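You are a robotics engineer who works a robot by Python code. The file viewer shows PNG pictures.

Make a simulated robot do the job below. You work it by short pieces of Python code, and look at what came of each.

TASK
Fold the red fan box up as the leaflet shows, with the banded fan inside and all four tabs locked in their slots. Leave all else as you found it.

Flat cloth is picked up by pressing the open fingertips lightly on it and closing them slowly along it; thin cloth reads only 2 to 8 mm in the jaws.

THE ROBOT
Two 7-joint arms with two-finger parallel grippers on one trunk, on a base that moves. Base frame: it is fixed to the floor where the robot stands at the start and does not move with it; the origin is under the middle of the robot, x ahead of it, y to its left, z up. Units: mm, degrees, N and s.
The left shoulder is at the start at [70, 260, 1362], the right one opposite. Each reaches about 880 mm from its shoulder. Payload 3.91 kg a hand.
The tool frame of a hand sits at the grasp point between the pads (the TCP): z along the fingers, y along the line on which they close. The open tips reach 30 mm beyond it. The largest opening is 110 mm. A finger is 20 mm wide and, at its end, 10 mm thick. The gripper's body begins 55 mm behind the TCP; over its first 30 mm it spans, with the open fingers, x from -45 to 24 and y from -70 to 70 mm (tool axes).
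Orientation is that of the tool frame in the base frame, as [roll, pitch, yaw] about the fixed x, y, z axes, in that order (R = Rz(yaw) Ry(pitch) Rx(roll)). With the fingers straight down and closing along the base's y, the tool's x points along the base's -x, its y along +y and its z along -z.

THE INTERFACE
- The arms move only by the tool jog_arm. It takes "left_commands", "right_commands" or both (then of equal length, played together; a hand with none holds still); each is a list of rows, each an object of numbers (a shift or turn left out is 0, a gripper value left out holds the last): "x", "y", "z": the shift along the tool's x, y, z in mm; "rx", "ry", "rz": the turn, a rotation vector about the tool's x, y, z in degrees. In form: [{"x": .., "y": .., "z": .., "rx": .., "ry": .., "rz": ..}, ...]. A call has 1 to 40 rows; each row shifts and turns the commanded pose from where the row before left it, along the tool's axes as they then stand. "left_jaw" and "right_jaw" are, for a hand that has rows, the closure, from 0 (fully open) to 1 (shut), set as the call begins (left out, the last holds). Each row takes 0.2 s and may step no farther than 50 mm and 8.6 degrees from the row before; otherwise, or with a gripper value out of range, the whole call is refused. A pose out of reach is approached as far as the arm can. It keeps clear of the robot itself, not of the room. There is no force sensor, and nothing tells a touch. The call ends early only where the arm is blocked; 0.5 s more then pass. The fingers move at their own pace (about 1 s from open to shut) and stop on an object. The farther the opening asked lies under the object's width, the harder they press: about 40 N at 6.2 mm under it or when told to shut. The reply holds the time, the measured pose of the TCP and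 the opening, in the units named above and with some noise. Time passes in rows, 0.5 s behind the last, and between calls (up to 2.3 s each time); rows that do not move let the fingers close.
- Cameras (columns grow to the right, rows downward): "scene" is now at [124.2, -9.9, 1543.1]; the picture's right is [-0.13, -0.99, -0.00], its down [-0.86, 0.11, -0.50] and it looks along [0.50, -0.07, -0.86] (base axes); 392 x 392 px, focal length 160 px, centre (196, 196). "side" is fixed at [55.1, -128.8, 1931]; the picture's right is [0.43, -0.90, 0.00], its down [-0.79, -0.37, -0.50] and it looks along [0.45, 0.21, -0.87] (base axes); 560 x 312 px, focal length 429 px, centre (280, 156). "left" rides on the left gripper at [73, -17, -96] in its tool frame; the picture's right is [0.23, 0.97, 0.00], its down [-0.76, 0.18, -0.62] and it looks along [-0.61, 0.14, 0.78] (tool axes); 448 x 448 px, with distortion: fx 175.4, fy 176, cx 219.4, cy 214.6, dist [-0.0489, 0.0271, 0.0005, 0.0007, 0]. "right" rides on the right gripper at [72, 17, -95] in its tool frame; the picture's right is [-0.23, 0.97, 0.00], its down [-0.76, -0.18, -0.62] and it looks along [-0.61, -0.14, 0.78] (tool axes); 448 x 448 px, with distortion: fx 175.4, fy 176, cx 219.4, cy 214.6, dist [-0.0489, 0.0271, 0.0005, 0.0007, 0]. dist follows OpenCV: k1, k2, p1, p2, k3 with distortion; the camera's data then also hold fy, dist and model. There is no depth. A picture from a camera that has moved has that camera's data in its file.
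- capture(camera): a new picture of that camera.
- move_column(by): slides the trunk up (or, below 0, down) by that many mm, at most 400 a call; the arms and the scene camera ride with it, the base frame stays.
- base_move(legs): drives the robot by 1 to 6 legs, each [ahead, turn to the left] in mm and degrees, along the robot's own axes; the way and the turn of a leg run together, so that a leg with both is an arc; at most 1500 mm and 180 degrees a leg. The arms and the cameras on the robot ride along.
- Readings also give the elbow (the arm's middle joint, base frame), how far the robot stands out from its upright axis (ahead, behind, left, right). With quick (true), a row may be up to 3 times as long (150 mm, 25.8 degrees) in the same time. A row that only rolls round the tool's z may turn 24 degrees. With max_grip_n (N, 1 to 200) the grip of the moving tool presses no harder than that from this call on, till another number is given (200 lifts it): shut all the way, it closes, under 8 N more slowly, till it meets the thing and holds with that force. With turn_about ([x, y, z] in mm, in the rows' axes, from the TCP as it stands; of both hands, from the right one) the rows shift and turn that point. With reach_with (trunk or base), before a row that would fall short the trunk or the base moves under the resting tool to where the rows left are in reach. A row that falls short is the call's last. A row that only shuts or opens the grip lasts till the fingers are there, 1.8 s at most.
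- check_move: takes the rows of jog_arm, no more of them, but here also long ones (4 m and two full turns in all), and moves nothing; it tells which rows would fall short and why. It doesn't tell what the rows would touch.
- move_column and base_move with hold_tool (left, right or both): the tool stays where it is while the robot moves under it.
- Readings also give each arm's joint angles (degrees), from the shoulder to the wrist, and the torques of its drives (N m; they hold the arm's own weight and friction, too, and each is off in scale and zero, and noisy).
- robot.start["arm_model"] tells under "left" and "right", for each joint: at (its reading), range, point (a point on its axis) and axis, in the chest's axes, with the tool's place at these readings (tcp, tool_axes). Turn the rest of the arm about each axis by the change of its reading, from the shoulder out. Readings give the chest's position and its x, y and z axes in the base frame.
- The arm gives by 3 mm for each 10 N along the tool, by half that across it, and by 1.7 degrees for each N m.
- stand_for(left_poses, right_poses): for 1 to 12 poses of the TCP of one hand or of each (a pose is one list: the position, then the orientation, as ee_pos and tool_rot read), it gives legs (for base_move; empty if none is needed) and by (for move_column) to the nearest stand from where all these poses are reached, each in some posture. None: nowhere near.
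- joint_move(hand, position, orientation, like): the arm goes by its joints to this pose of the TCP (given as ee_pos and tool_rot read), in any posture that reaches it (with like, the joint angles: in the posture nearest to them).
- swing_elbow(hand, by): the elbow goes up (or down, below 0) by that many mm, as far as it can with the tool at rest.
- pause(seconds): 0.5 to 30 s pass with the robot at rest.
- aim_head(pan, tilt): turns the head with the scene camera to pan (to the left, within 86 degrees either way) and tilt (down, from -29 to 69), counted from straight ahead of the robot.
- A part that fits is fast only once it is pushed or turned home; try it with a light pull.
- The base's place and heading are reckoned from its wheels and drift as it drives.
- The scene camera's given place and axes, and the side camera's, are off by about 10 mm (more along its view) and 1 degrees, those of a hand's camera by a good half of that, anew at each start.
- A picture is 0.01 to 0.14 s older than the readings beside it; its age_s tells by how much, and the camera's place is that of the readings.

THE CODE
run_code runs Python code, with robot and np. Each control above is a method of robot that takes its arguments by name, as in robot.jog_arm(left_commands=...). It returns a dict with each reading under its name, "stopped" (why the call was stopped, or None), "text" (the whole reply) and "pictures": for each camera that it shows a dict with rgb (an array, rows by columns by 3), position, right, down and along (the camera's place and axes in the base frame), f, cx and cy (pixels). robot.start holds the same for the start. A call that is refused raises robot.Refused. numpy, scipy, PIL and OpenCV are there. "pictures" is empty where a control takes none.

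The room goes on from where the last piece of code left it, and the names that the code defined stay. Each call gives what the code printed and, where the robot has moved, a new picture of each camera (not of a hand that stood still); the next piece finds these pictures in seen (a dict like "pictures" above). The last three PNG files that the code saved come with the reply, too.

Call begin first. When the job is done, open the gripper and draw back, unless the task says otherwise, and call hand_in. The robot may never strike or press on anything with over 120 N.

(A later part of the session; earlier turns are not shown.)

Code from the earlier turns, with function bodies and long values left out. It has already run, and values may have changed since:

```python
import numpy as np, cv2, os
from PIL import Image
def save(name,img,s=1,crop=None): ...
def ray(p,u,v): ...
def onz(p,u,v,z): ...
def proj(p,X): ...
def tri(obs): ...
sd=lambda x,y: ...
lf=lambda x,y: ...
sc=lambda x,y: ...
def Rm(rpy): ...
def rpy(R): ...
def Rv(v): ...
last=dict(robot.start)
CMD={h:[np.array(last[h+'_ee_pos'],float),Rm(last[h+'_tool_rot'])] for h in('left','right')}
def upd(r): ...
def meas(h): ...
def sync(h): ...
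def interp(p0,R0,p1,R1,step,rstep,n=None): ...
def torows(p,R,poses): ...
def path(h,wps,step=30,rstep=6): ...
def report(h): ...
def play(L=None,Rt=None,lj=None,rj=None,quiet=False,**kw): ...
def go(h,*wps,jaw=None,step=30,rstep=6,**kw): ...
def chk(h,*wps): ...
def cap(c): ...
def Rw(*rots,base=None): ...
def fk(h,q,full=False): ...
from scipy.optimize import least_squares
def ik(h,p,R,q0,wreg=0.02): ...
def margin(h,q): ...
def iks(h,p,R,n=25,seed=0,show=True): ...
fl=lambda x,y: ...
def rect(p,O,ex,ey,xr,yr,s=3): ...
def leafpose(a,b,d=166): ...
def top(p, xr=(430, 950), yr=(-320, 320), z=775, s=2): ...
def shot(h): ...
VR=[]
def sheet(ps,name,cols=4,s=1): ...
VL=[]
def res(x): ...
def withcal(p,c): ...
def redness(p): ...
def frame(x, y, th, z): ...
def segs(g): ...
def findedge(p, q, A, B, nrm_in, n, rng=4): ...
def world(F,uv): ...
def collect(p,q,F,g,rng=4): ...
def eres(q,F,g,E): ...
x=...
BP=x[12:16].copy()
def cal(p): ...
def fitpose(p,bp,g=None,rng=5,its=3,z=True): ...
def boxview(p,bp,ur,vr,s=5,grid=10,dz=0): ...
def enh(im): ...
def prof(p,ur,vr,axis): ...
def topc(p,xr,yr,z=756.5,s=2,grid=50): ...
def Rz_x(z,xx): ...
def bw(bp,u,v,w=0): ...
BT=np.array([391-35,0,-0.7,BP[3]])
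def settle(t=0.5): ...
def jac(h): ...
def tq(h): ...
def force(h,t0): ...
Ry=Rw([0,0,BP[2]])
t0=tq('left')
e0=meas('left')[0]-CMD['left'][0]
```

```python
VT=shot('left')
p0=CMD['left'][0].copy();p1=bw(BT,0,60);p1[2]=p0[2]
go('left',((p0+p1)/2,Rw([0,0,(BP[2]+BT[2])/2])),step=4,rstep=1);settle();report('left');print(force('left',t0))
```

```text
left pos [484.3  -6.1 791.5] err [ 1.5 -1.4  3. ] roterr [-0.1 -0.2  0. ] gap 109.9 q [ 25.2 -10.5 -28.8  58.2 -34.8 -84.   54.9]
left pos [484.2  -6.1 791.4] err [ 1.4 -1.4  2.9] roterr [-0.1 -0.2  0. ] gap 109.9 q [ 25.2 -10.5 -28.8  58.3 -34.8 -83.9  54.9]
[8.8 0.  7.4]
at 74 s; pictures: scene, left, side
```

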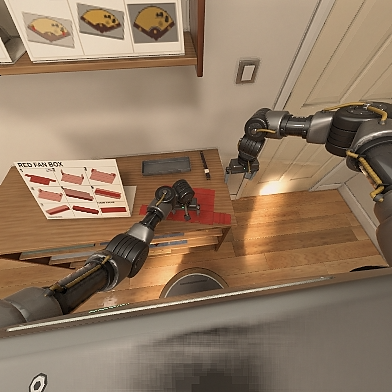

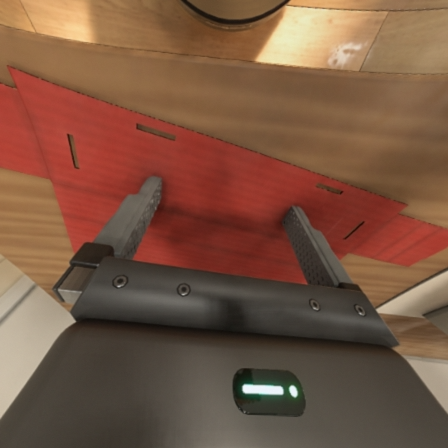

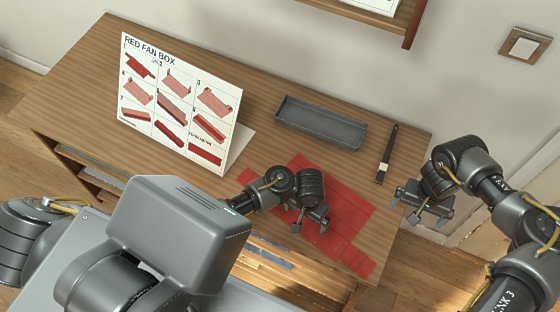

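```python
ZT=761.2
V=VL+VR+[VT]
x[15]=ZT
for it in range(3):
    Es=[collect(p,withcal(p,x[:6] if p['hand']=='left' else x[6:12]),frame(*x[12:16]),x[16:],6) for p in V]
    def f(x):
        g=x[16:].copy();g[0]=g[5]
        return np.concatenate([eres(withcal(p,x[:6] if p['hand']=='left' else x[6:12]),frame(*x[12:15],ZT),g,E) for p,E in zip(V,Es)]+[x[:12]/np.array([5,5,5,.7,.7,.7]*2),[x[15]-ZT]])
    s2=least_squares(f,x,loss='soft_l1',f_scale=.5);x=s2.x;x[16]=x[21]
    print([len(E) for E in Es],np.std(s2.fun),x.round(2).tolist())
CAL={'left':x[:6].copy(),'right':x[6:12].copy()};BP=x[12:16].copy();G=x[16:].copy()
def toolpts(p,pts): return proj(cal(p),p['tp']+np.array(pts,float)@p['tR'].T)
def overlay(p,segs,s=3,col=(0,255,0),crop=None):
    im=cv2.resize(p['rgb'],None,fx=s,fy=s,interpolation=cv2.INTER_CUBIC);q=cal(p) if 'hand' in p else p
    for sg in segs:
        sg=np.array(sg,float);pts=np.vstack([np.linspace(a,b,12) for a,b in zip(sg[:-1],sg[1:])])
        pts=pts[(pts-q['position'])@q['along']>10]
        if len(pts)<2: continue
        uv=(proj(q,pts)+.5)*s-.5
        cv2.polylines(im,[np.round(np.clip(uv,-9000,9000)).astype(np.int32)],False,col,1,cv2.LINE_AA)
    if crop: im=im[crop[1]*s:crop[3]*s,crop[0]*s:crop[2]*s]
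    return im
def fingers(p,gap):
    S=[]
    for sg in(-1,1):
        a=sg*gap/2;b=sg*(gap/2+10)
        S+=[[(10,a,-10),(10,a,30),(-10,a,30),(-10,a,-10)],[(10,a,30),(10,b,30),(10,b,10)]]
    return [p['tp']+np.array(s,float)@p['tR'].T for s in S]
p=shot('left')
Image.fromarray(overlay(p,fingers(p,110),5,crop=(80,130,360,300))).save('a.png')
p2=shot('right')
Image.fromarray(overlay(p2,fingers(p2,110),5,crop=(80,130,360,300))).save('b.png')
def cornerpose(p,obs,z=None):
    z=ZT if z is None else z;q=cal(p) if 'hand' in p else p
    A=np.array([k for k,_ in obs],float);W=np.array([onz(q,*uv,z) for _,uv in obs])
    s=least_squares(lambda y:(world(frame(*y,z),A)-W).ravel(),[450,0,0]);return np.r_[s.x,z]
b=cornerpose(p,[((149,0),(8,66)),((-149,0),(408,204))]);print(b)
B1,n_,e_=fitpose(p,b);print(B1,n_,e_)
```

```text
[99, 97, 129, 120, 138, 97, 101, 140, 109, 106, 90, 99, 82, 104, 84] 0.6729400162839603 [-8.05, -9.61, -7.07, -0.31, 0.3, -0.27, 3.69, 2.36, -14.67, -0.12, 0.05, 0.84, 493.03, 10.8, -19.4, 761.2, 148.46, 208.02, 10.45, 69.5, 237.13, 148.46]
[100, 97, 130, 119, 138, 96, 101, 141, 110, 105, 90, 99, 84, 104, 85] 0.6686247614216146 [-8.08, -9.65, -7.1, -0.32, 0.31, -0.28, 3.65, 2.43, -14.62, -0.1, 0.06, 0.83, 492.99, 10.79, -19.39, 761.2, 148.45, 208.04, 10.46, 69.54, 237.13, 148.45]
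[100, 97, 130, 119, 138, 96, 101, 141, 110, 105, 90, 99, 84, 104, 85] 0.668634324191397 [-8.08, -9.65, -7.1, -0.32, 0.31, -0.28, 3.64, 2.43, -14.62, -0.1, 0.06, 0.83, 492.99, 10.79, -19.39, 761.2, 148.45, 208.04, 10.46, 69.54, 237.13, 148.45]
[440.1  11.  -14.4 761.2]
[439.8   9.8 -14.6 761.2] 90 0.4319346503807891
at 74 s; pictures: a.png, b.png
```

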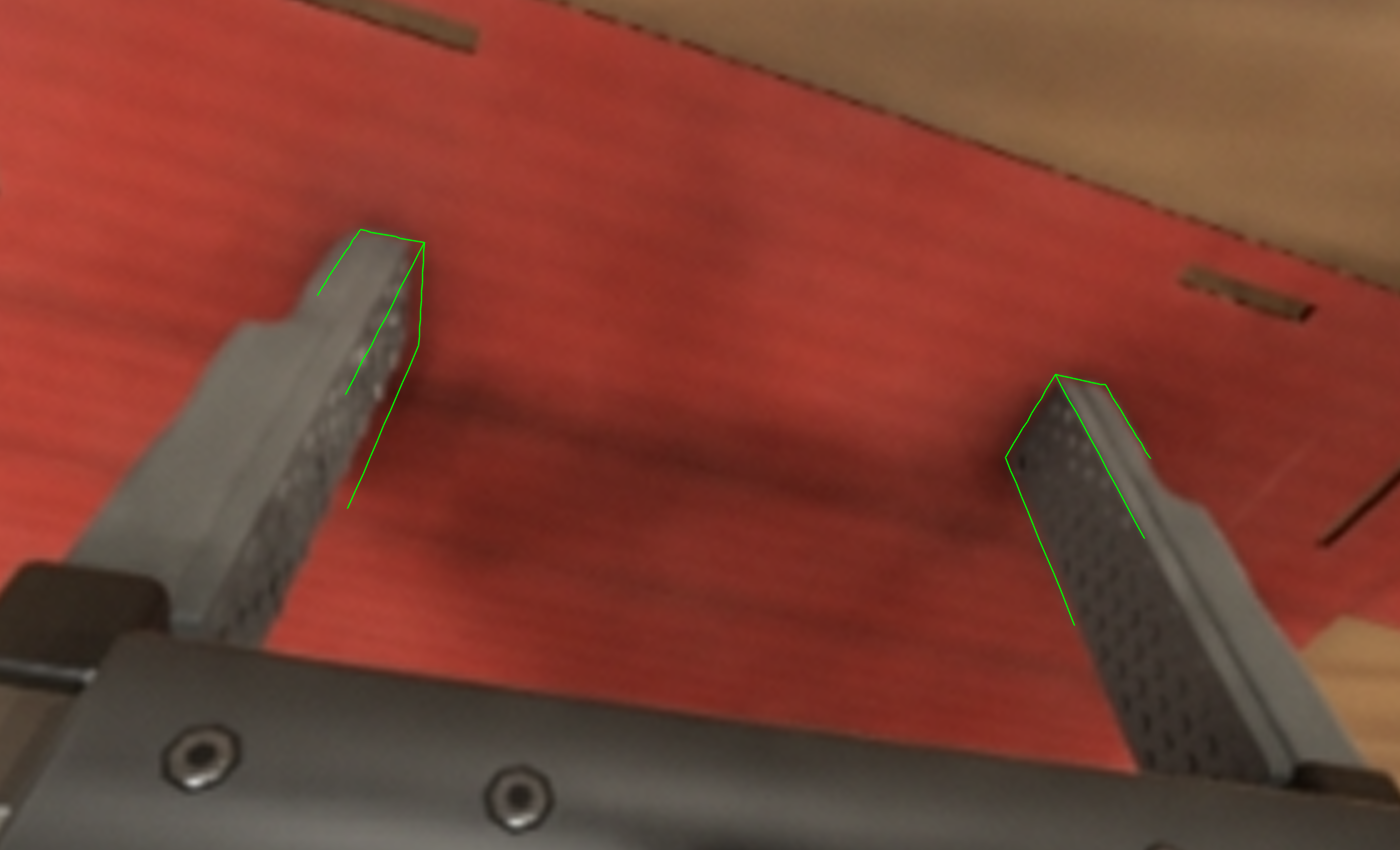

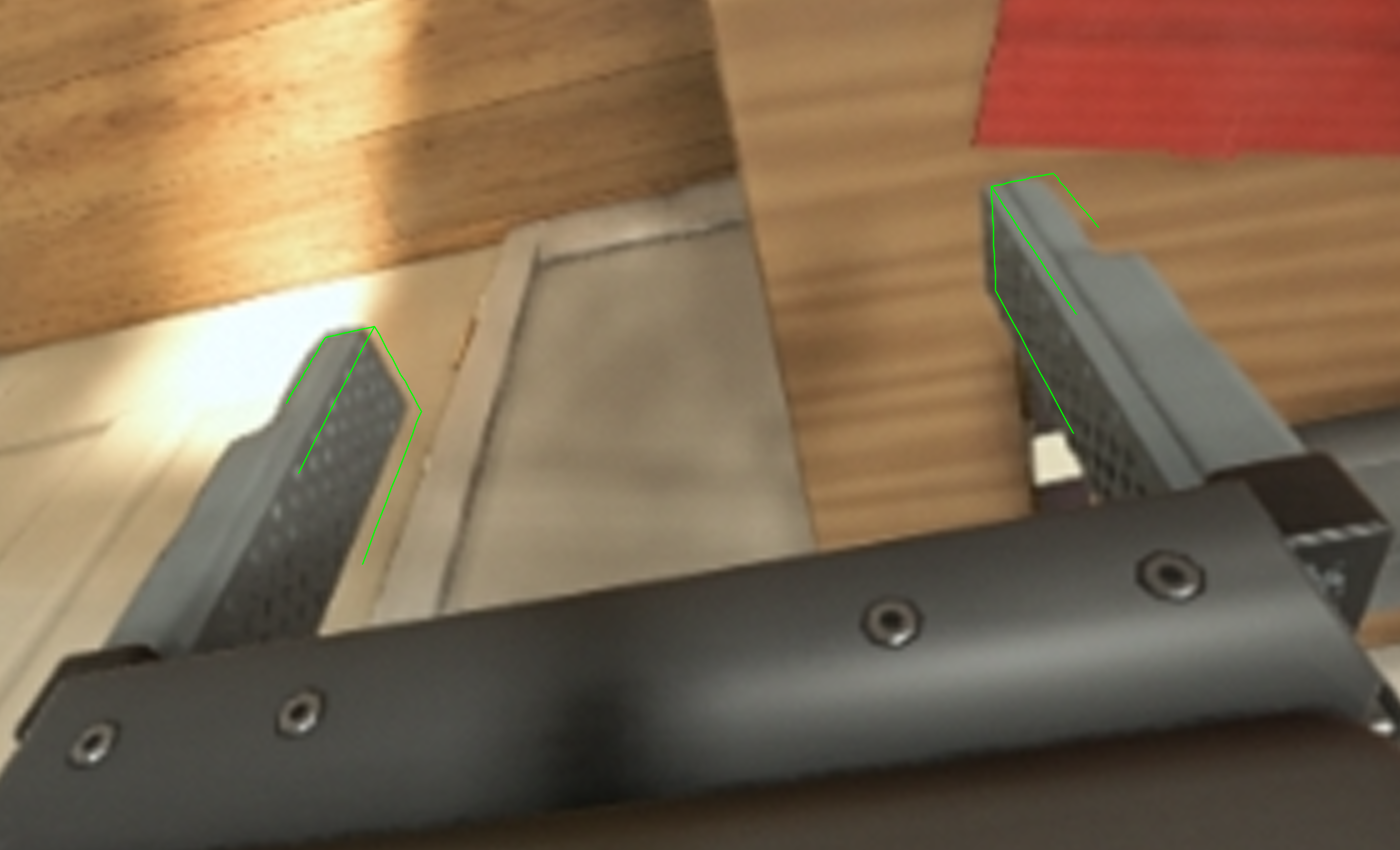

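```python
def slide(h,bp,bt,uv=(0,85),press=3.5,replace=True,step=3,lift=True):
    z=ZT+30.3
    if replace:
        p=bw(bp,*uv);R=Rw([0,0,bp[2]])
        go(h,(np.r_[p[:2],z+12],R),step=20,quiet=True);go(h,np.r_[p[:2],z-press],step=3,quiet=True)
    p=bw(bt,*uv);go(h,(np.r_[p[:2],z-press],Rw([0,0,bt[2]])),step=step,rstep=.8)
    if lift: go(h,CMD[h][0]+[0,0,20],step=5,quiet=True)
go('left',CMD['left'][0]+[0,0,15],step=5,quiet=True)
Bm=BT.copy();Bm[0]=375;Bm[2]=0;Bm[1]=3
slide('left',B1,Bm)
go('left',CMD['left'][0]+[0,0,50],quiet=True);settle();p=shot('left')
Image.fromarray(topc(p,(300,620),(-300,300),ZT)).save('a.png')
```

```text
left pos [461.    0.6 790.9] err [ 1.  -2.4  2.9] roterr [-0.  -0.5 -0.2] gap 110.0 q [ 21.6  -9.  -28.3  64.6 -41.9 -86.3  71.2]
at 87 s; pictures: scene, left, side, a.png
```

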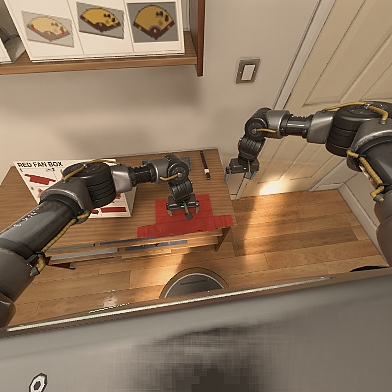

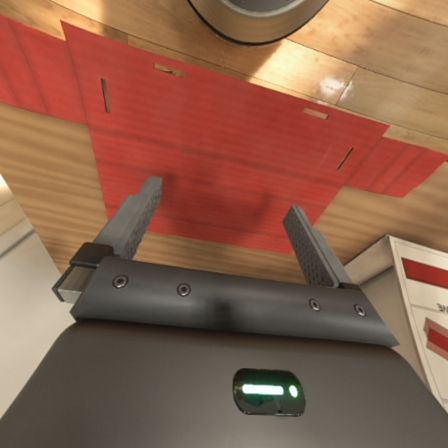

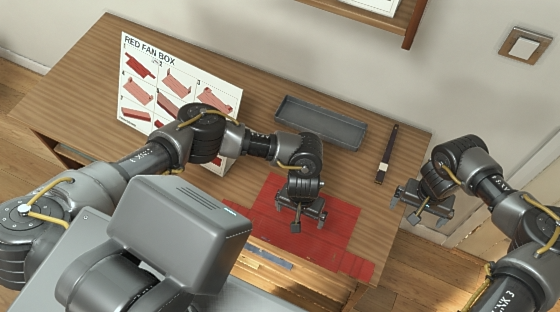

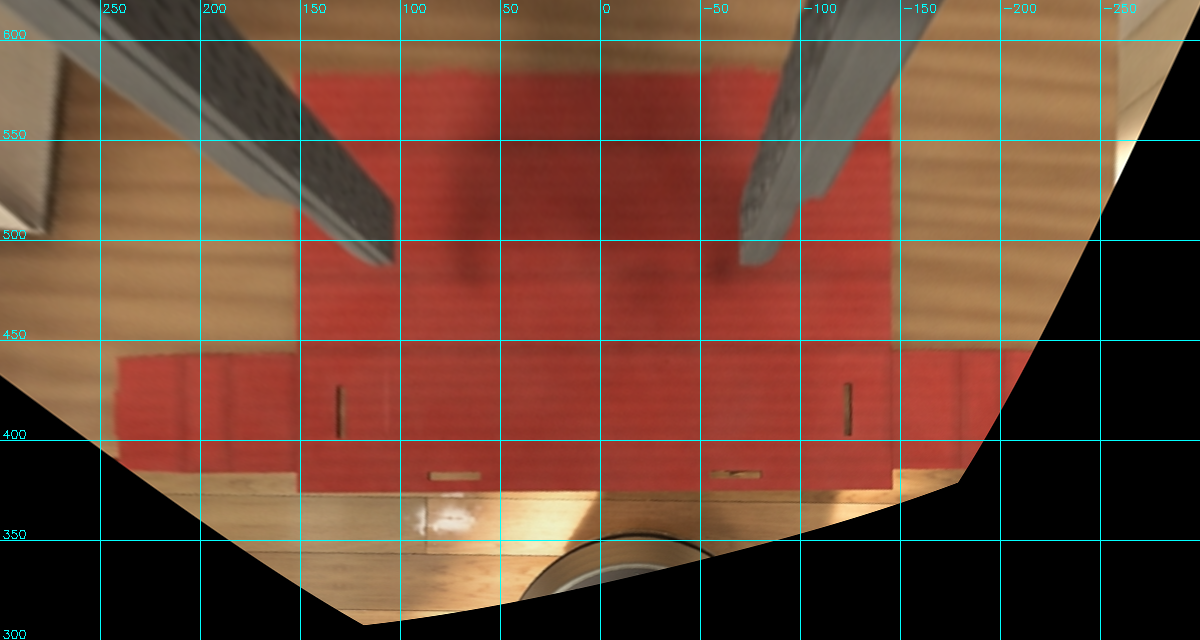

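```python
report('left');print(last['left_elbow'])
B2=fitpose(p,[375,3,0,ZT]);print(B2);B2=B2[0]
BT[3]=ZT
slide('left',B2,BT)
go('left',CMD['left'][0]+[0,0,60],quiet=True);settle();p=shot('left');report('left')
B3=fitpose(p,BT);print(B3);B3=B3[0]
Image.fromarray(topc(p,(300,620),(-300,300),ZT)).save('a.png')
```

```text
left pos [458.9   3.6 857.6] err [-1.1  0.6 -0.4] roterr [ 0.1 -0.2  0. ] gap 110.0 q [ 63.   -1.1 -96.5  70.4 -74.8 -23.6 159.8]
[405.0, 223.2, 1187.8]
(array([374.7,   2.6,   0.3, 761.2]), 136, np.float64(0.29186536565641785))
left pos [440.9  -1.3 793. ] err [-0.1 -0.3  5. ] roterr [-0.  -0.3 -0.1] gap 110.0 q [ 56.4  -3.4 -99.7  60.9 -66.2 -25.7 151. ]
left pos [437.8  -3.5 866.7] err [-3.2 -2.5 -1.3] roterr [ 0.1  0.2 -0.3] gap 110.0 q [ 63.4  -1.1 -97.2  75.8 -76.8 -24.  164.9]
(array([357.4,   0.5,  -0.7, 761.2]), 135, np.float64(0.26775168621451223))
at 94 s; pictures: scene, left, side, a.png
```

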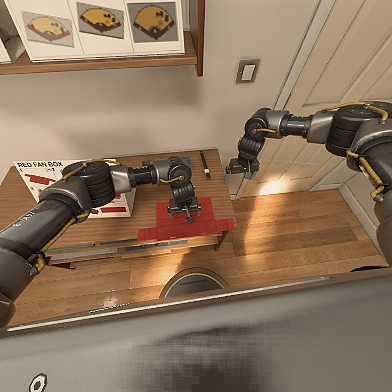

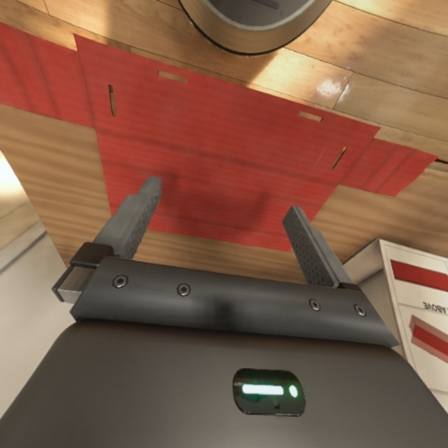

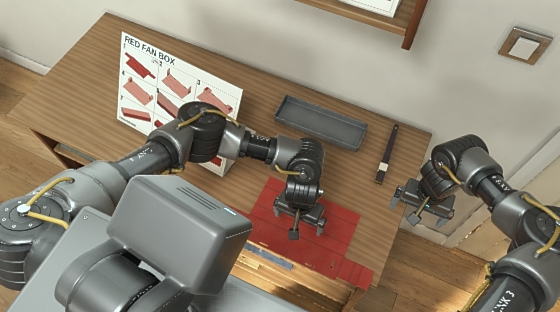

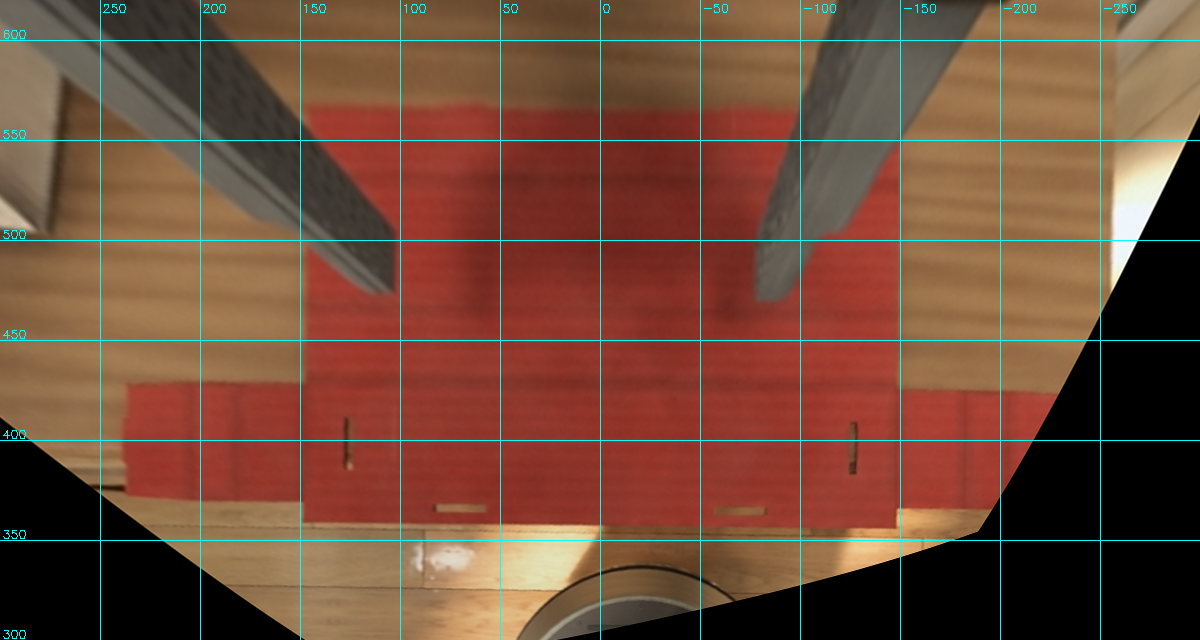

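```python
ims=[]
for pan,tilt in[(85,45),(-85,45)]:
    r=robot.aim_head(pan=pan,tilt=tilt);upd(r);ims.append(dict(cap('scene')))
r=robot.aim_head(pan=0,tilt=60);upd(r)
sheet(ims,'a.png',2,2)
```

```text
at 101 s; pictures: scene, side, a.png
```

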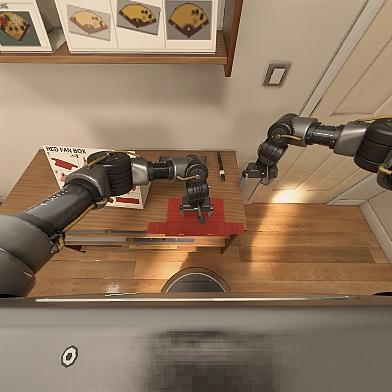

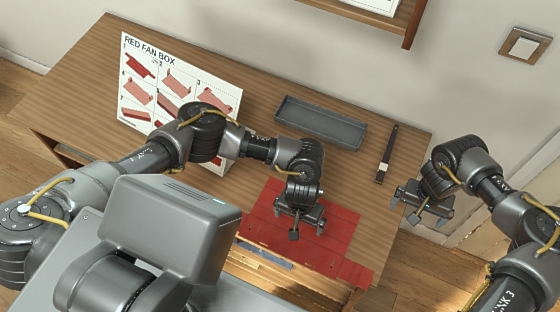

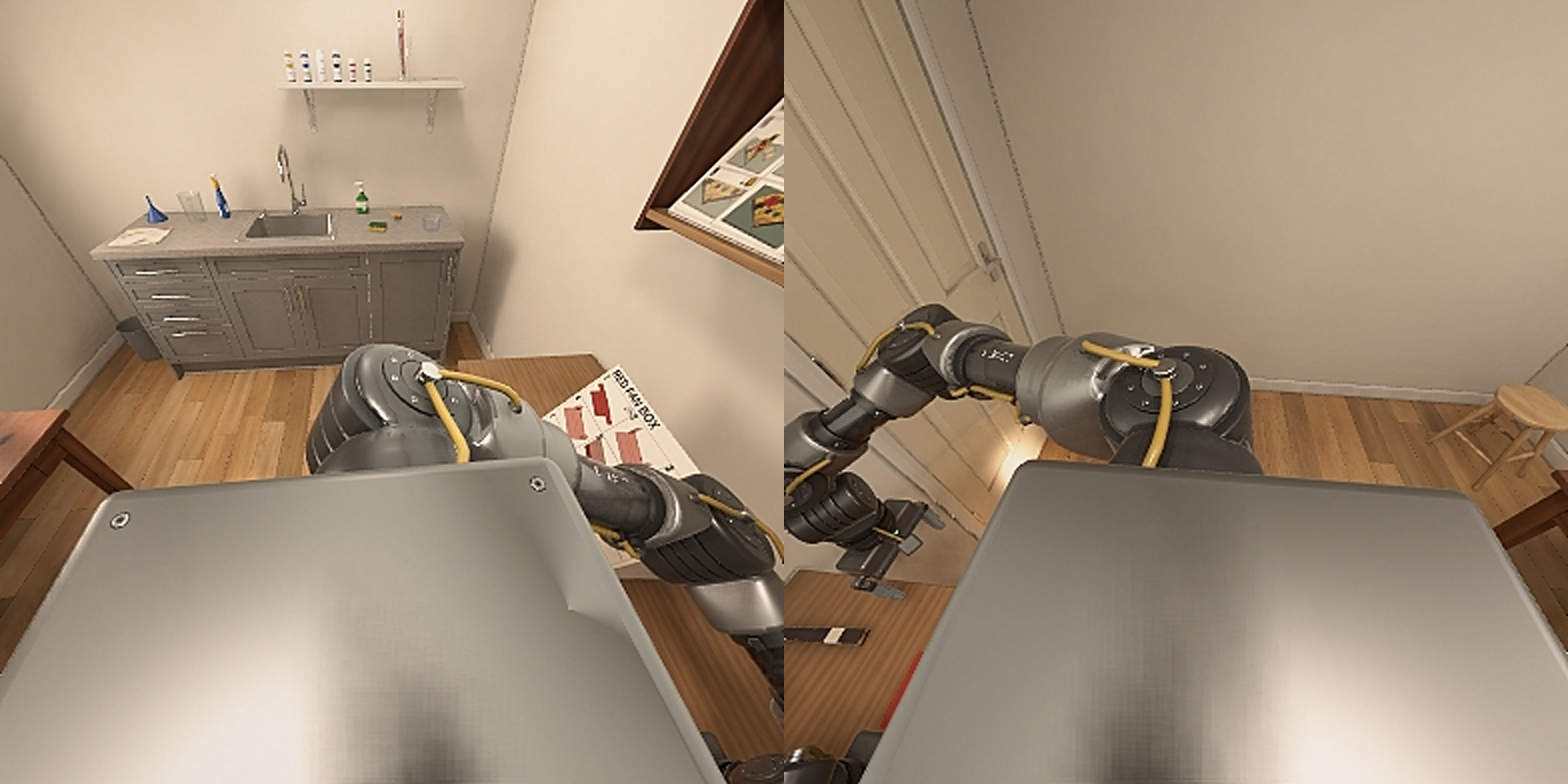

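```python
print(onz(ims[0],34,205,750),onz(ims[0],0,245,750),onz(ims[0],34,205,850),onz(ims[0],34,205,600))
print(onz(ims[1],(1550-784)/2,475/2,750),onz(ims[1],(1475-784)/2,487/2,0))
LA,LB,LC=34.0,21.9,32.8;U0=148.8;TH=2.0
def flap(bp,side,a,b,c,s=17.0,vtip=30.0):
    # pose of the TCP pinching the outer panel of an end flap; side +1 right, -1 left
    O,eu,ev=frame(*bp);eu=eu*side;ez=np.array([0,0,1.])
    d=lambda t:np.cos(np.radians(t))*eu+np.sin(np.radians(t))*ez
    p=O-ez*TH/2+U0*eu+LA*d(a)+LB*d(a+b)+s*d(a+b+c)+(vtip-30)*ev
    return p,Rz_x(ev,-d(a+b+c))
chest0=list(last['chest position'])
for bx,dz in[(-120,-50),(-150,-100),(-150,-150),(-200,-150)]:
    last['chest position']=[bx,0,1361+dz];print(bx,dz)
    q=np.array([10,15,-55,70,52,5,120.])
    for abc in[(0,0,0),(90,0,0),(90,90,0),(90,90,90)]:
        q,e=ik('right',*flap(B3,1,*abc),np.r_[q[:2],-55,q[3:6],120-sum(abc)]);print('  ',abc,q,round(e,1))
    for tilt in(0,25,40):
        R=Rw([0,-tilt,0]);pp=bw(B3,70,55)-R[:,2]*30
        o=iks('left',pp,R,n=6,show=False);print('   hold',tilt,[(qq.round().tolist(),round(margin('left',qq))) for qq in o[:1]])
last['chest position']=chest0
```

```text
[-974.3  913.   750. ] [-977.3  617.7  750. ] [-847.5  812.1  850. ] [-1164.5  1064.3   600. ]
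[-961.9 -662.3  750. ] [-1451.6 -1076.      0. ]
-120 -50
   (0, 0, 0) [  0.8  14.2 -54.   63.9  57.   13.9 125.8] 0.0
   (90, 0, 0) [  0.2  12.8 -57.9  83.2  58.7   3.2  18.6] 0.0
   (90, 90, 0) [  1.9   4.6 -58.2  67.7  60.    9.5 -66.3] 0.0
   (90, 90, 90) [   2.     4.9  -57.    63.5   59.5   12.  -152.4] 0.0
   hold 0 []
   hold 25 []
   hold 40 []
-150 -100
   (0, 0, 0) [  3.   18.9 -55.5  76.7  55.3   4.5 119.8] 0.0
   (90, 0, 0) [  3.9  15.  -58.3  92.2  58.1  -5.1  13.2] 0.0
   (90, 90, 0) [  5.4   8.1 -60.6  78.8  60.    0.1 -72.2] 0.0
   (90, 90, 90) [   5.2    9.2  -60.    75.5   59.4    2.1 -158.4] 0.0
   hold 0 []
   hold 25 [([65.0, -11.0, -99.0, 59.0, -62.0, -42.0, 153.0], 12)]
   hold 40 [([51.0, -3.0, -88.0, 72.0, -38.0, -72.0, 125.0], 20)]
-150 -150
   (0, 0, 0) [  2.6  23.1 -56.   90.2  55.6  -2.7 112.9] 0.0
   (90, 0, 0) [  4.7  16.8 -58.6 103.1  59.5 -11.5   5.4] 0.0
   (90, 90, 0) [  6.1  11.  -62.2  91.2  61.8  -6.7 -80.2] 0.0
   (90, 90, 90) [   5.9   12.7  -62.    88.6   61.3   -5.2 -166.1] 0.0
   hold 0 []
   hold 25 [([75.0, -12.0, -105.0, 67.0, -68.0, -34.0, 167.0], 5)]
   hold 40 [([47.0, -2.0, -74.0, 79.0, -45.0, -81.0, 118.0], 21)]
-200 -150
   (0, 0, 0) [  8.3  21.  -54.5  83.4  51.6  -3.9 116.4] 0.0
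   (90, 0, 0) [ 10.7  15.6 -57.3  96.1  56.1 -13.9  10.6] 0.0
   (90, 90, 0) [ 12.2   9.7 -61.2  84.   58.9  -9.1 -75. ] 0.0
   (90, 90, 90) [  11.9   11.2  -61.1   81.4   58.2   -7.3 -161.2] 0.0
   hold 0 []
   hold 25 [([73.0, -13.0, -100.0, 53.0, -64.0, -33.0, 151.0], 10)]
   hold 40 [([60.0, -6.0, -87.0, 66.0, -52.0, -64.0, 136.0], 17)]
at 101 s; pictures: none, as the robot has not moved
```

```python
def resync():
    settle();sync('left');sync('right');report('left');report('right');print(last['robot x, y, heading'],last['chest position'])
Rh=Rw([0,-35,0],[0,0,-50])
chk('left',([430,20,900],Rh))
go('left',([430,20,900],Rh))
r=robot.base_move(legs=[[-130,0]]);upd(r);print(r['stopped']);resync()
```

```text
every row is in reach
left pos [428.6  16.9 899.1] err [-1.4 -3.1 -0.9] roterr [-0.3 -0.   0.1] gap 110.0 q [  64.3   21.4 -111.9  109.4  -24.9  -46.6   98. ]
None
left pos [298.2  16.6 899. ] err [0. 0. 0.] roterr [0. 0. 0.] gap 110.0 q [  64.3   21.4 -111.9  109.4  -24.9  -46.6   98.1]
right pos [ 429.7 -272.9  932. ] err [0. 0. 0.] roterr [0. 0. 0.] gap 109.9 q [  78.4   29.9 -103.7   77.7  -69.    -5.5  137.9]
[-129.1, 0.4, 0.1] [-129.7, 1.2, 1362.0]
at 107 s; pictures: scene, right, left, side
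```

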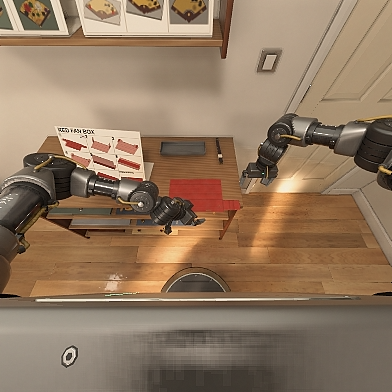

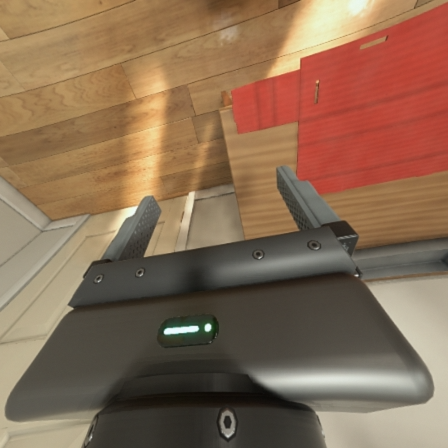

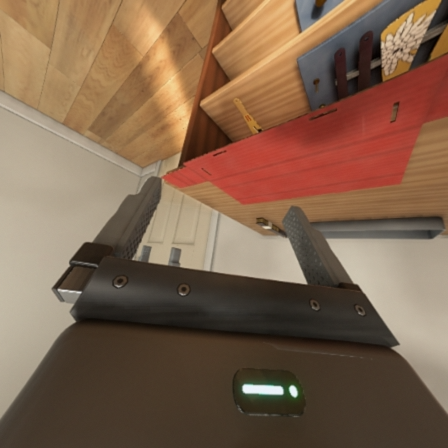

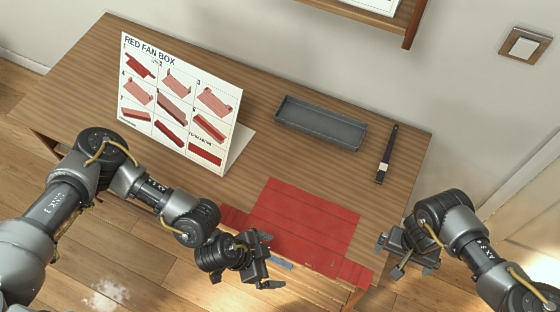

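```python
pp,Rp=flap(B3,1,0,0,0);print(pp,Rp)
chk('right',([330,-300,930],Rw([0,-45,0])),([290,-280,900],Rp))
r=robot.jog_arm(right_commands=[dict(x=0)]);upd(r);report('right')
o=iks('right',[290,-280,900],Rp,n=10)
```

```text
[ 354.9 -221.2  760.2] [[ 0.  0.  1.]
 [ 1.  0. -0.]
 [-0.  1.  0.]]
every row is in reach
right pos [ 430.2 -272.9  931.6] err [ 0.5  0.  -0.4] roterr [0. 0. 0.] gap 109.9 q [  78.4   29.9 -103.7   77.7  -69.    -5.5  137.9]
[-25.1   1.7   0.9 100.9   0.4  14.2  92. ] m 25 elbow [-192.6 -272.4 1005.9]
[ -1.4  34.6 -69.2  95.2  70.4  -0.9 119.7] m 14 elbow [ -57.7 -451.9 1033.3]
[-17.3 -20.2  36.5  99.  -40.7   9.6  75.2] m 3 elbow [-143.3 -147.4 1009. ]
[-14.6 -23.   42.7  98.4 -46.9   8.   72.7] m 0 elbow [-128.  -132.4 1010.9]
at 107 s; pictures: scene, side
```

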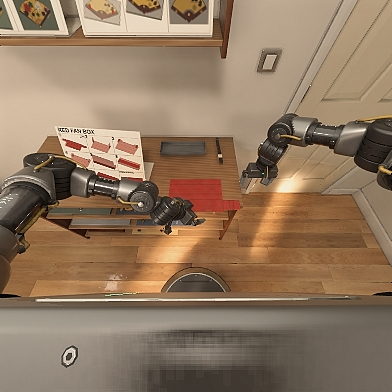

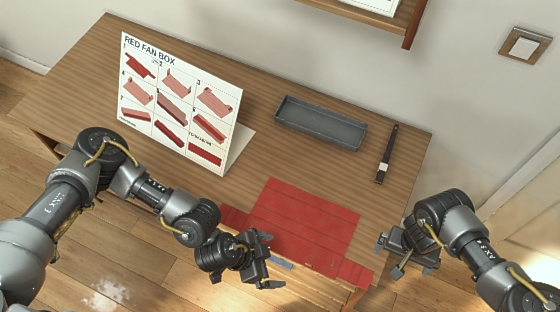

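```python
go('right',([330,-300,930],Rw([0,-45,0])),([290,-280,900],Rp))
go('right',[290,-280,860])
r=robot.move_column(by=-100,hold_tool='both');upd(r);print(r['stopped']);resync()
```

```text
right pos [ 288.5 -279.2  899.3] err [-1.5  0.8 -0.7] roterr [-0.1  0.  -0.2] gap 109.9 q [ -1.7  34.4 -69.   95.2  70.5  -0.8 119.5]
right pos [ 288.5 -281.3  859.4] err [-1.5 -1.3 -0.6] roterr [-0.2  0.  -0.2] gap 109.9 q [ -3.7  29.7 -64.   84.7  66.8   5.  124.5]
None
left pos [297.2  17.4 898.7] err [0. 0. 0.] roterr [0. 0. 0.] gap 110.0 q [  77.    19.8 -107.3  121.7  -46.7  -46.1  123.6]
right pos [ 288.5 -281.2  860. ] err [0. 0. 0.] roterr [0. 0. 0.] gap 109.9 q [ -4.1  38.2 -64.8 110.   68.3  -4.8 109.5]
[-129.1, 0.5, 0.1] [-129.4, 1.7, 1265.0]
at 116 s; pictures: scene, right, side
```

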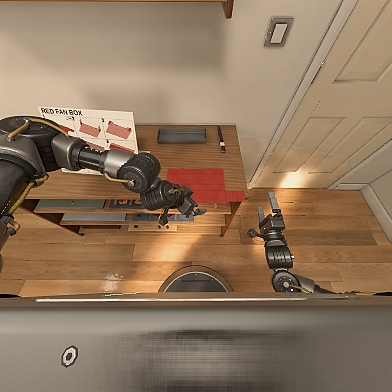

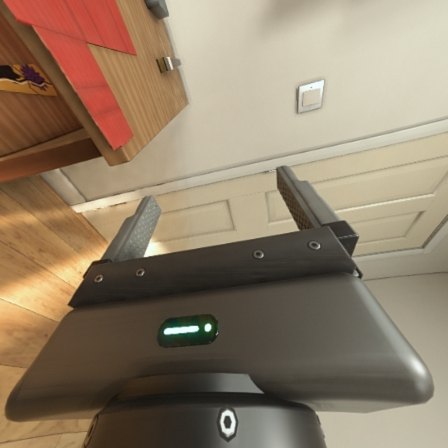

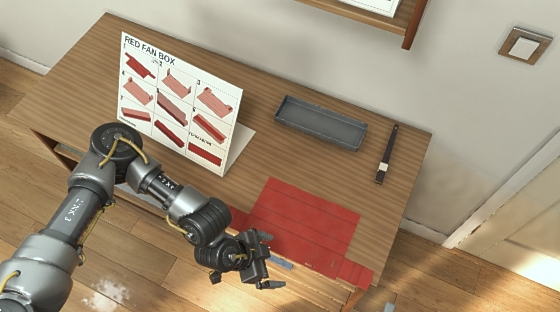

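```python
def tiplow(R,gap=0):
    # lowest point of the fingertips under the TCP
    return min((R@np.array([a,b,30]))[2] for a in(-10,10) for b in(-gap/2-10,gap/2+10))
def holdpose(bp,u,v,R,dz):
    c=[np.array([a,0,30.]) for a in(-10,10)];c=min(c,key=lambda k:(R@k)[2])
    return bw(bp,u,v,dz)-R@c,R
hp=holdpose(B3,55,55,Rh,50);print(hp[0])
chk('left',hp,holdpose(B3,55,55,Rh,-5))
go('left',hp,jaw=1)
def abcpath(keys,dstep=5):
    out=[]
    for a,b in zip(keys[:-1],keys[1:]):
        a=np.array(a,float);b=np.array(b,float)
        n=max(1,int(np.ceil(max(abs((b-a)[:3].sum()),np.abs(b-a).max())/dstep)))
        out+=[a+(b-a)*i/n for i in range(1,n+1)]
    return out
keys=[(0,0,0),(95,5,5),(90,90,5),(90,80,100),(90,90,90)]
W=[flap(B3,1,*k,vtip=-25) for k in [keys[0]]+abcpath(keys,15)]
chk('right',*W)
```

```text
[406.  -48.2 841.5]
every row is in reach
left pos [406.5 -46.5 842.7] err [0.5 1.7 1.2] roterr [ 0.1 -0.1 -0. ] gap 0.0 q [  72.    10.4 -105.3   89.8  -35.5  -30.8  103.7]
every row is in reach
at 118 s; pictures: scene, left, side
```

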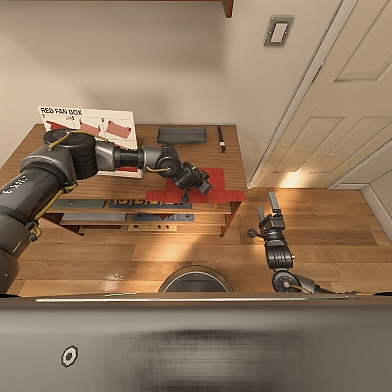

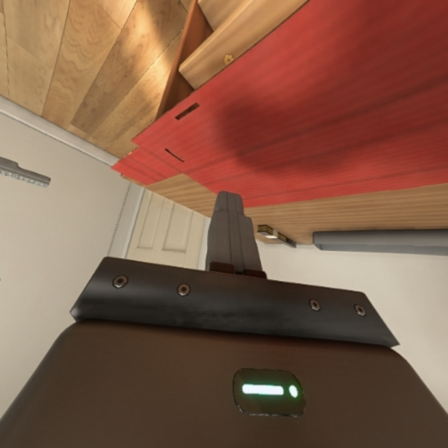

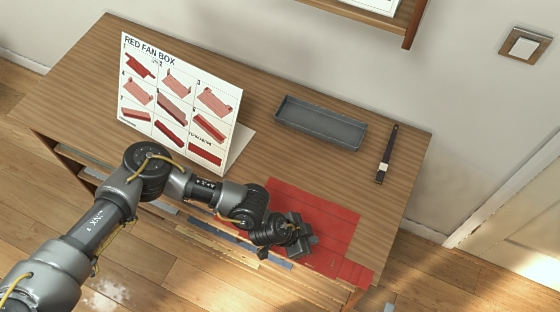

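```python
go('right',flap(B3,1,0,0,0,vtip=-25),jaw=0.8,step=20);settle();report('right')
D=[shot('right')];TQ0=[tq('right')]
for k0,k1 in zip(keys[:-1],keys[1:]):
    play(Rt=[flap(B3,1,*k,vtip=-25) for k in abcpath([k0,k1],6)]);settle();report('right');D.append(shot('right'));TQ0.append(tq('right'))
go('right',CMD['right'][0]+[0,0,60]);settle();D.append(shot('right'))
sheet(D,'a.png',3)
```

```text
right pos [ 299.3 -217.   760.9] err [-0.6  3.5  0.7] roterr [-0.  -0.3  0.3] gap 22.3 q [ -2.1  22.4 -64.7  82.9  66.3   4.9 119. ]
right pos [ 299.3 -217.4  761.2] err [-0.6  3.1  1. ] roterr [-0.1  0.   0.3] gap 22.3 q [ -2.1  22.6 -64.7  83.2  66.2   4.7 118.8]
right pos [ 299.8 -135.8  833.1] err [-1.   0.7  1. ] roterr [-0.  -0.2  0.2] gap 22.3 q [ -1.3  16.6 -67.4  98.4  68.1  -1.8  -6. ]
right pos [ 299.7 -136.   832.9] err [-1.1  0.5  0.8] roterr [ 0.3 -0.2  0.2] gap 22.3 q [ -1.3  16.7 -67.4  98.4  68.1  -1.8  -5.9]
right pos [ 301.9 -105.6  793. ] err [0.8 3.2 0.3] roterr [ 0.1 -0.1  0.3] gap 22.3 q [ -1.3  10.5 -66.5  85.7  67.1   3.  -80.4]
right pos [ 302.  -105.8  793.3] err [0.9 3.  0.6] roterr [ 0.2 -0.1  0.3] gap 22.3 q [ -1.3  10.6 -66.5  85.9  67.1   3.  -80.4]
right pos [ 301.1 -123.7  782.5] err [0.1 2.4 1.5] roterr [ 0.5 -0.3 -0.1] gap 22.3 q [   1.5   13.   -71.7   82.8   71.9    0.9 -159.7]
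right pos [ 300.7 -123.8  782.2] err [-0.3  2.3  1.2] roterr [ 0.7 -0.3 -0.1] gap 22.3 q [   1.5   13.   -71.7   82.8   72.     0.9 -159.6]
right pos [ 301.5 -122.9  777.1] err [ 0.5  2.8 -0.1] roterr [ 0.7 -0.3 -0.1] gap 22.3 q [   1.4   12.5  -71.5   81.4   71.8    1.4 -158.7]
right pos [ 301.6 -122.8  777.2] err [0.6 2.9 0. ] roterr [ 0.6 -0.2 -0. ] gap 22.3 q [   1.4   12.5  -71.5   81.4   71.8    1.4 -158.8]
right pos [ 301.4 -123.6  837.9] err [0.4 2.1 0.7] roterr [0.2 0.1 0.4] gap 22.3 q [   2.    16.5  -72.8   98.    72.8   -4.4 -171. ]
at 135 s; pictures: scene, right, side, a.png
```

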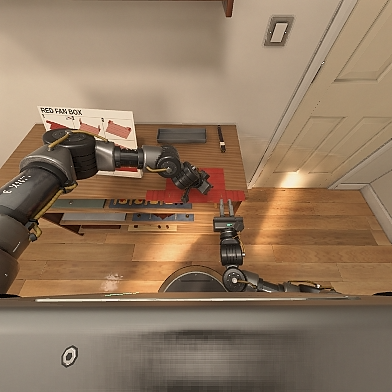

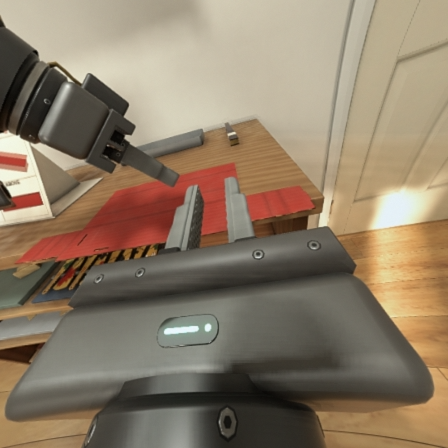

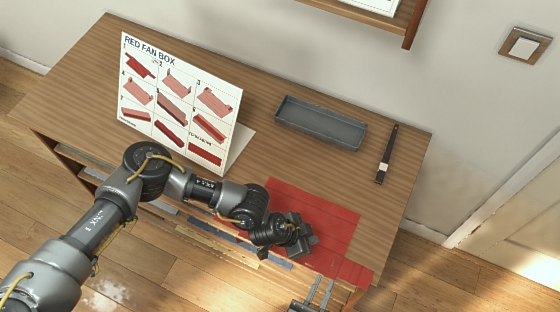

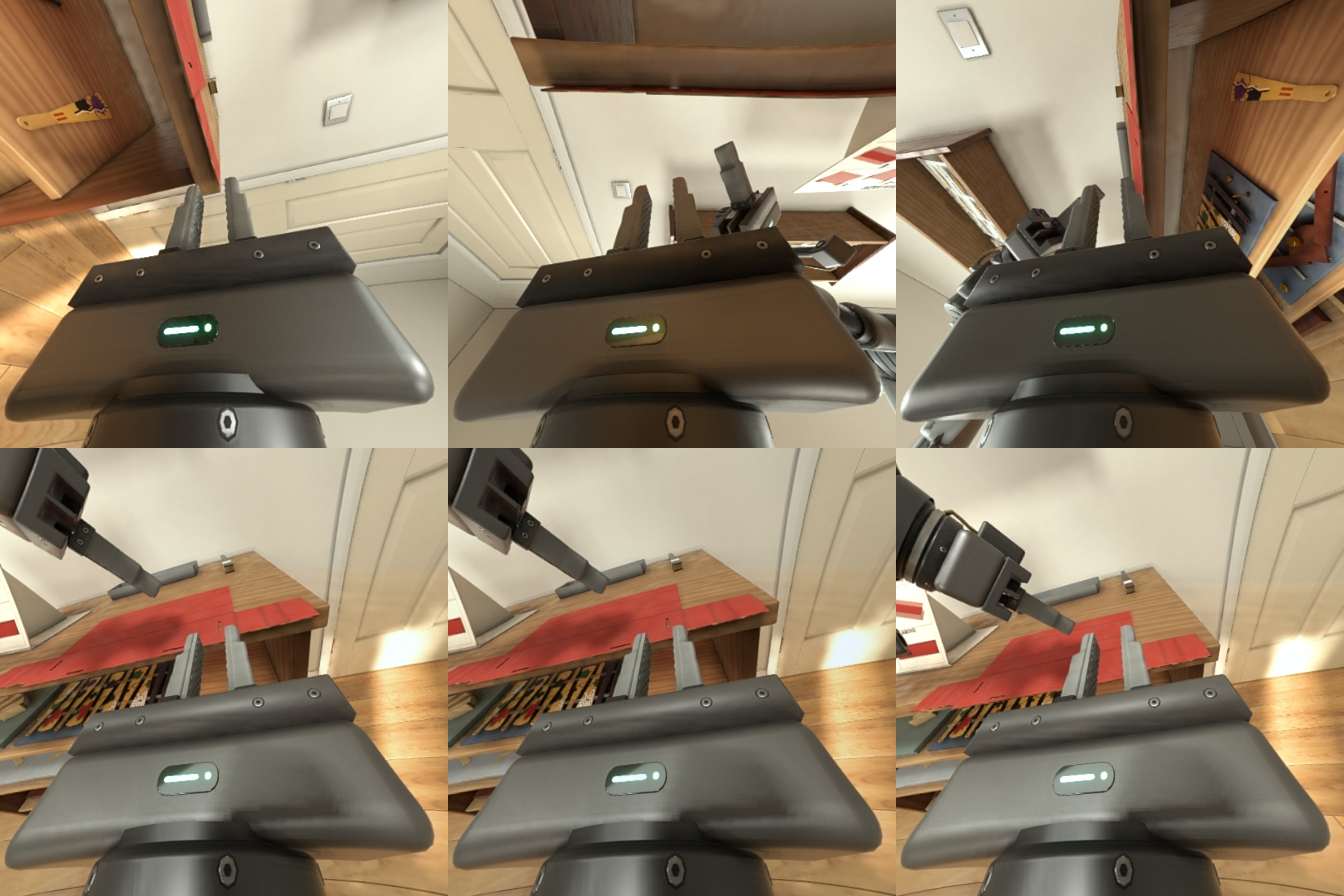

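```python
SCL=0.9965
def outline(bp,flapsides=(-1,1),longflap=True):
    S=[[(-148.8,71.7),(-148.8,0),(148.8,0),(148.8,71.7),(-148.8,71.7)]]
    if longflap: S+=[[(-148.6,71.7),(-148.6,208.2),(148.6,208.2),(148.6,71.7)]]
    for s in(-1,1):
        S+=[[(s*124.9,27.4),(s*128.9,27.4),(s*128.9,53.8),(s*124.9,53.8),(s*124.9,27.4)],[(s*57,6.3),(s*83,6.3),(s*83,10.3),(s*57,10.3),(s*57,6.3)]]
        if s in flapsides: S+=[[(s*148.8,10.3),(s*204.7,10.3),(s*237.5,12),(s*237.5,68),(s*204.7,69.8),(s*148.8,69.8)],[(s*204.7,10.3),(s*204.7,69.8)]]
    F=frame(*bp);return [world(F,np.array(s,float)) for s in S]
def multi(ims,name,cols=2):
    h=max(i.shape[0] for i in ims);w=max(i.shape[1] for i in ims)
    ims=[np.pad(i,((0,h-i.shape[0]),(0,w-i.shape[1]),(0,0))) for i in ims]
    while len(ims)%cols: ims.append(ims[0]*0)
    Image.fromarray(np.vstack([np.hstack(ims[i:i+cols]) for i in range(0,len(ims),cols)])).save(name)
multi([overlay(D[i],outline(B3)+fingers(D[i],22.3),4,crop=(0,100,350,280)) for i in(4,5)],'a.png',1)
multi([overlay(D[i],outline(B3)+fingers(D[i],22.3),4,crop=(140,0,300,250)) for i in(0,2)],'b.png',2)
Image.fromarray(overlay(D[1],outline(B3)+fingers(D[1],22.3),3,crop=(0,20,448,250))).save('c.png')
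```

```text
at 135 s; pictures: a.png, b.png, c.png
```

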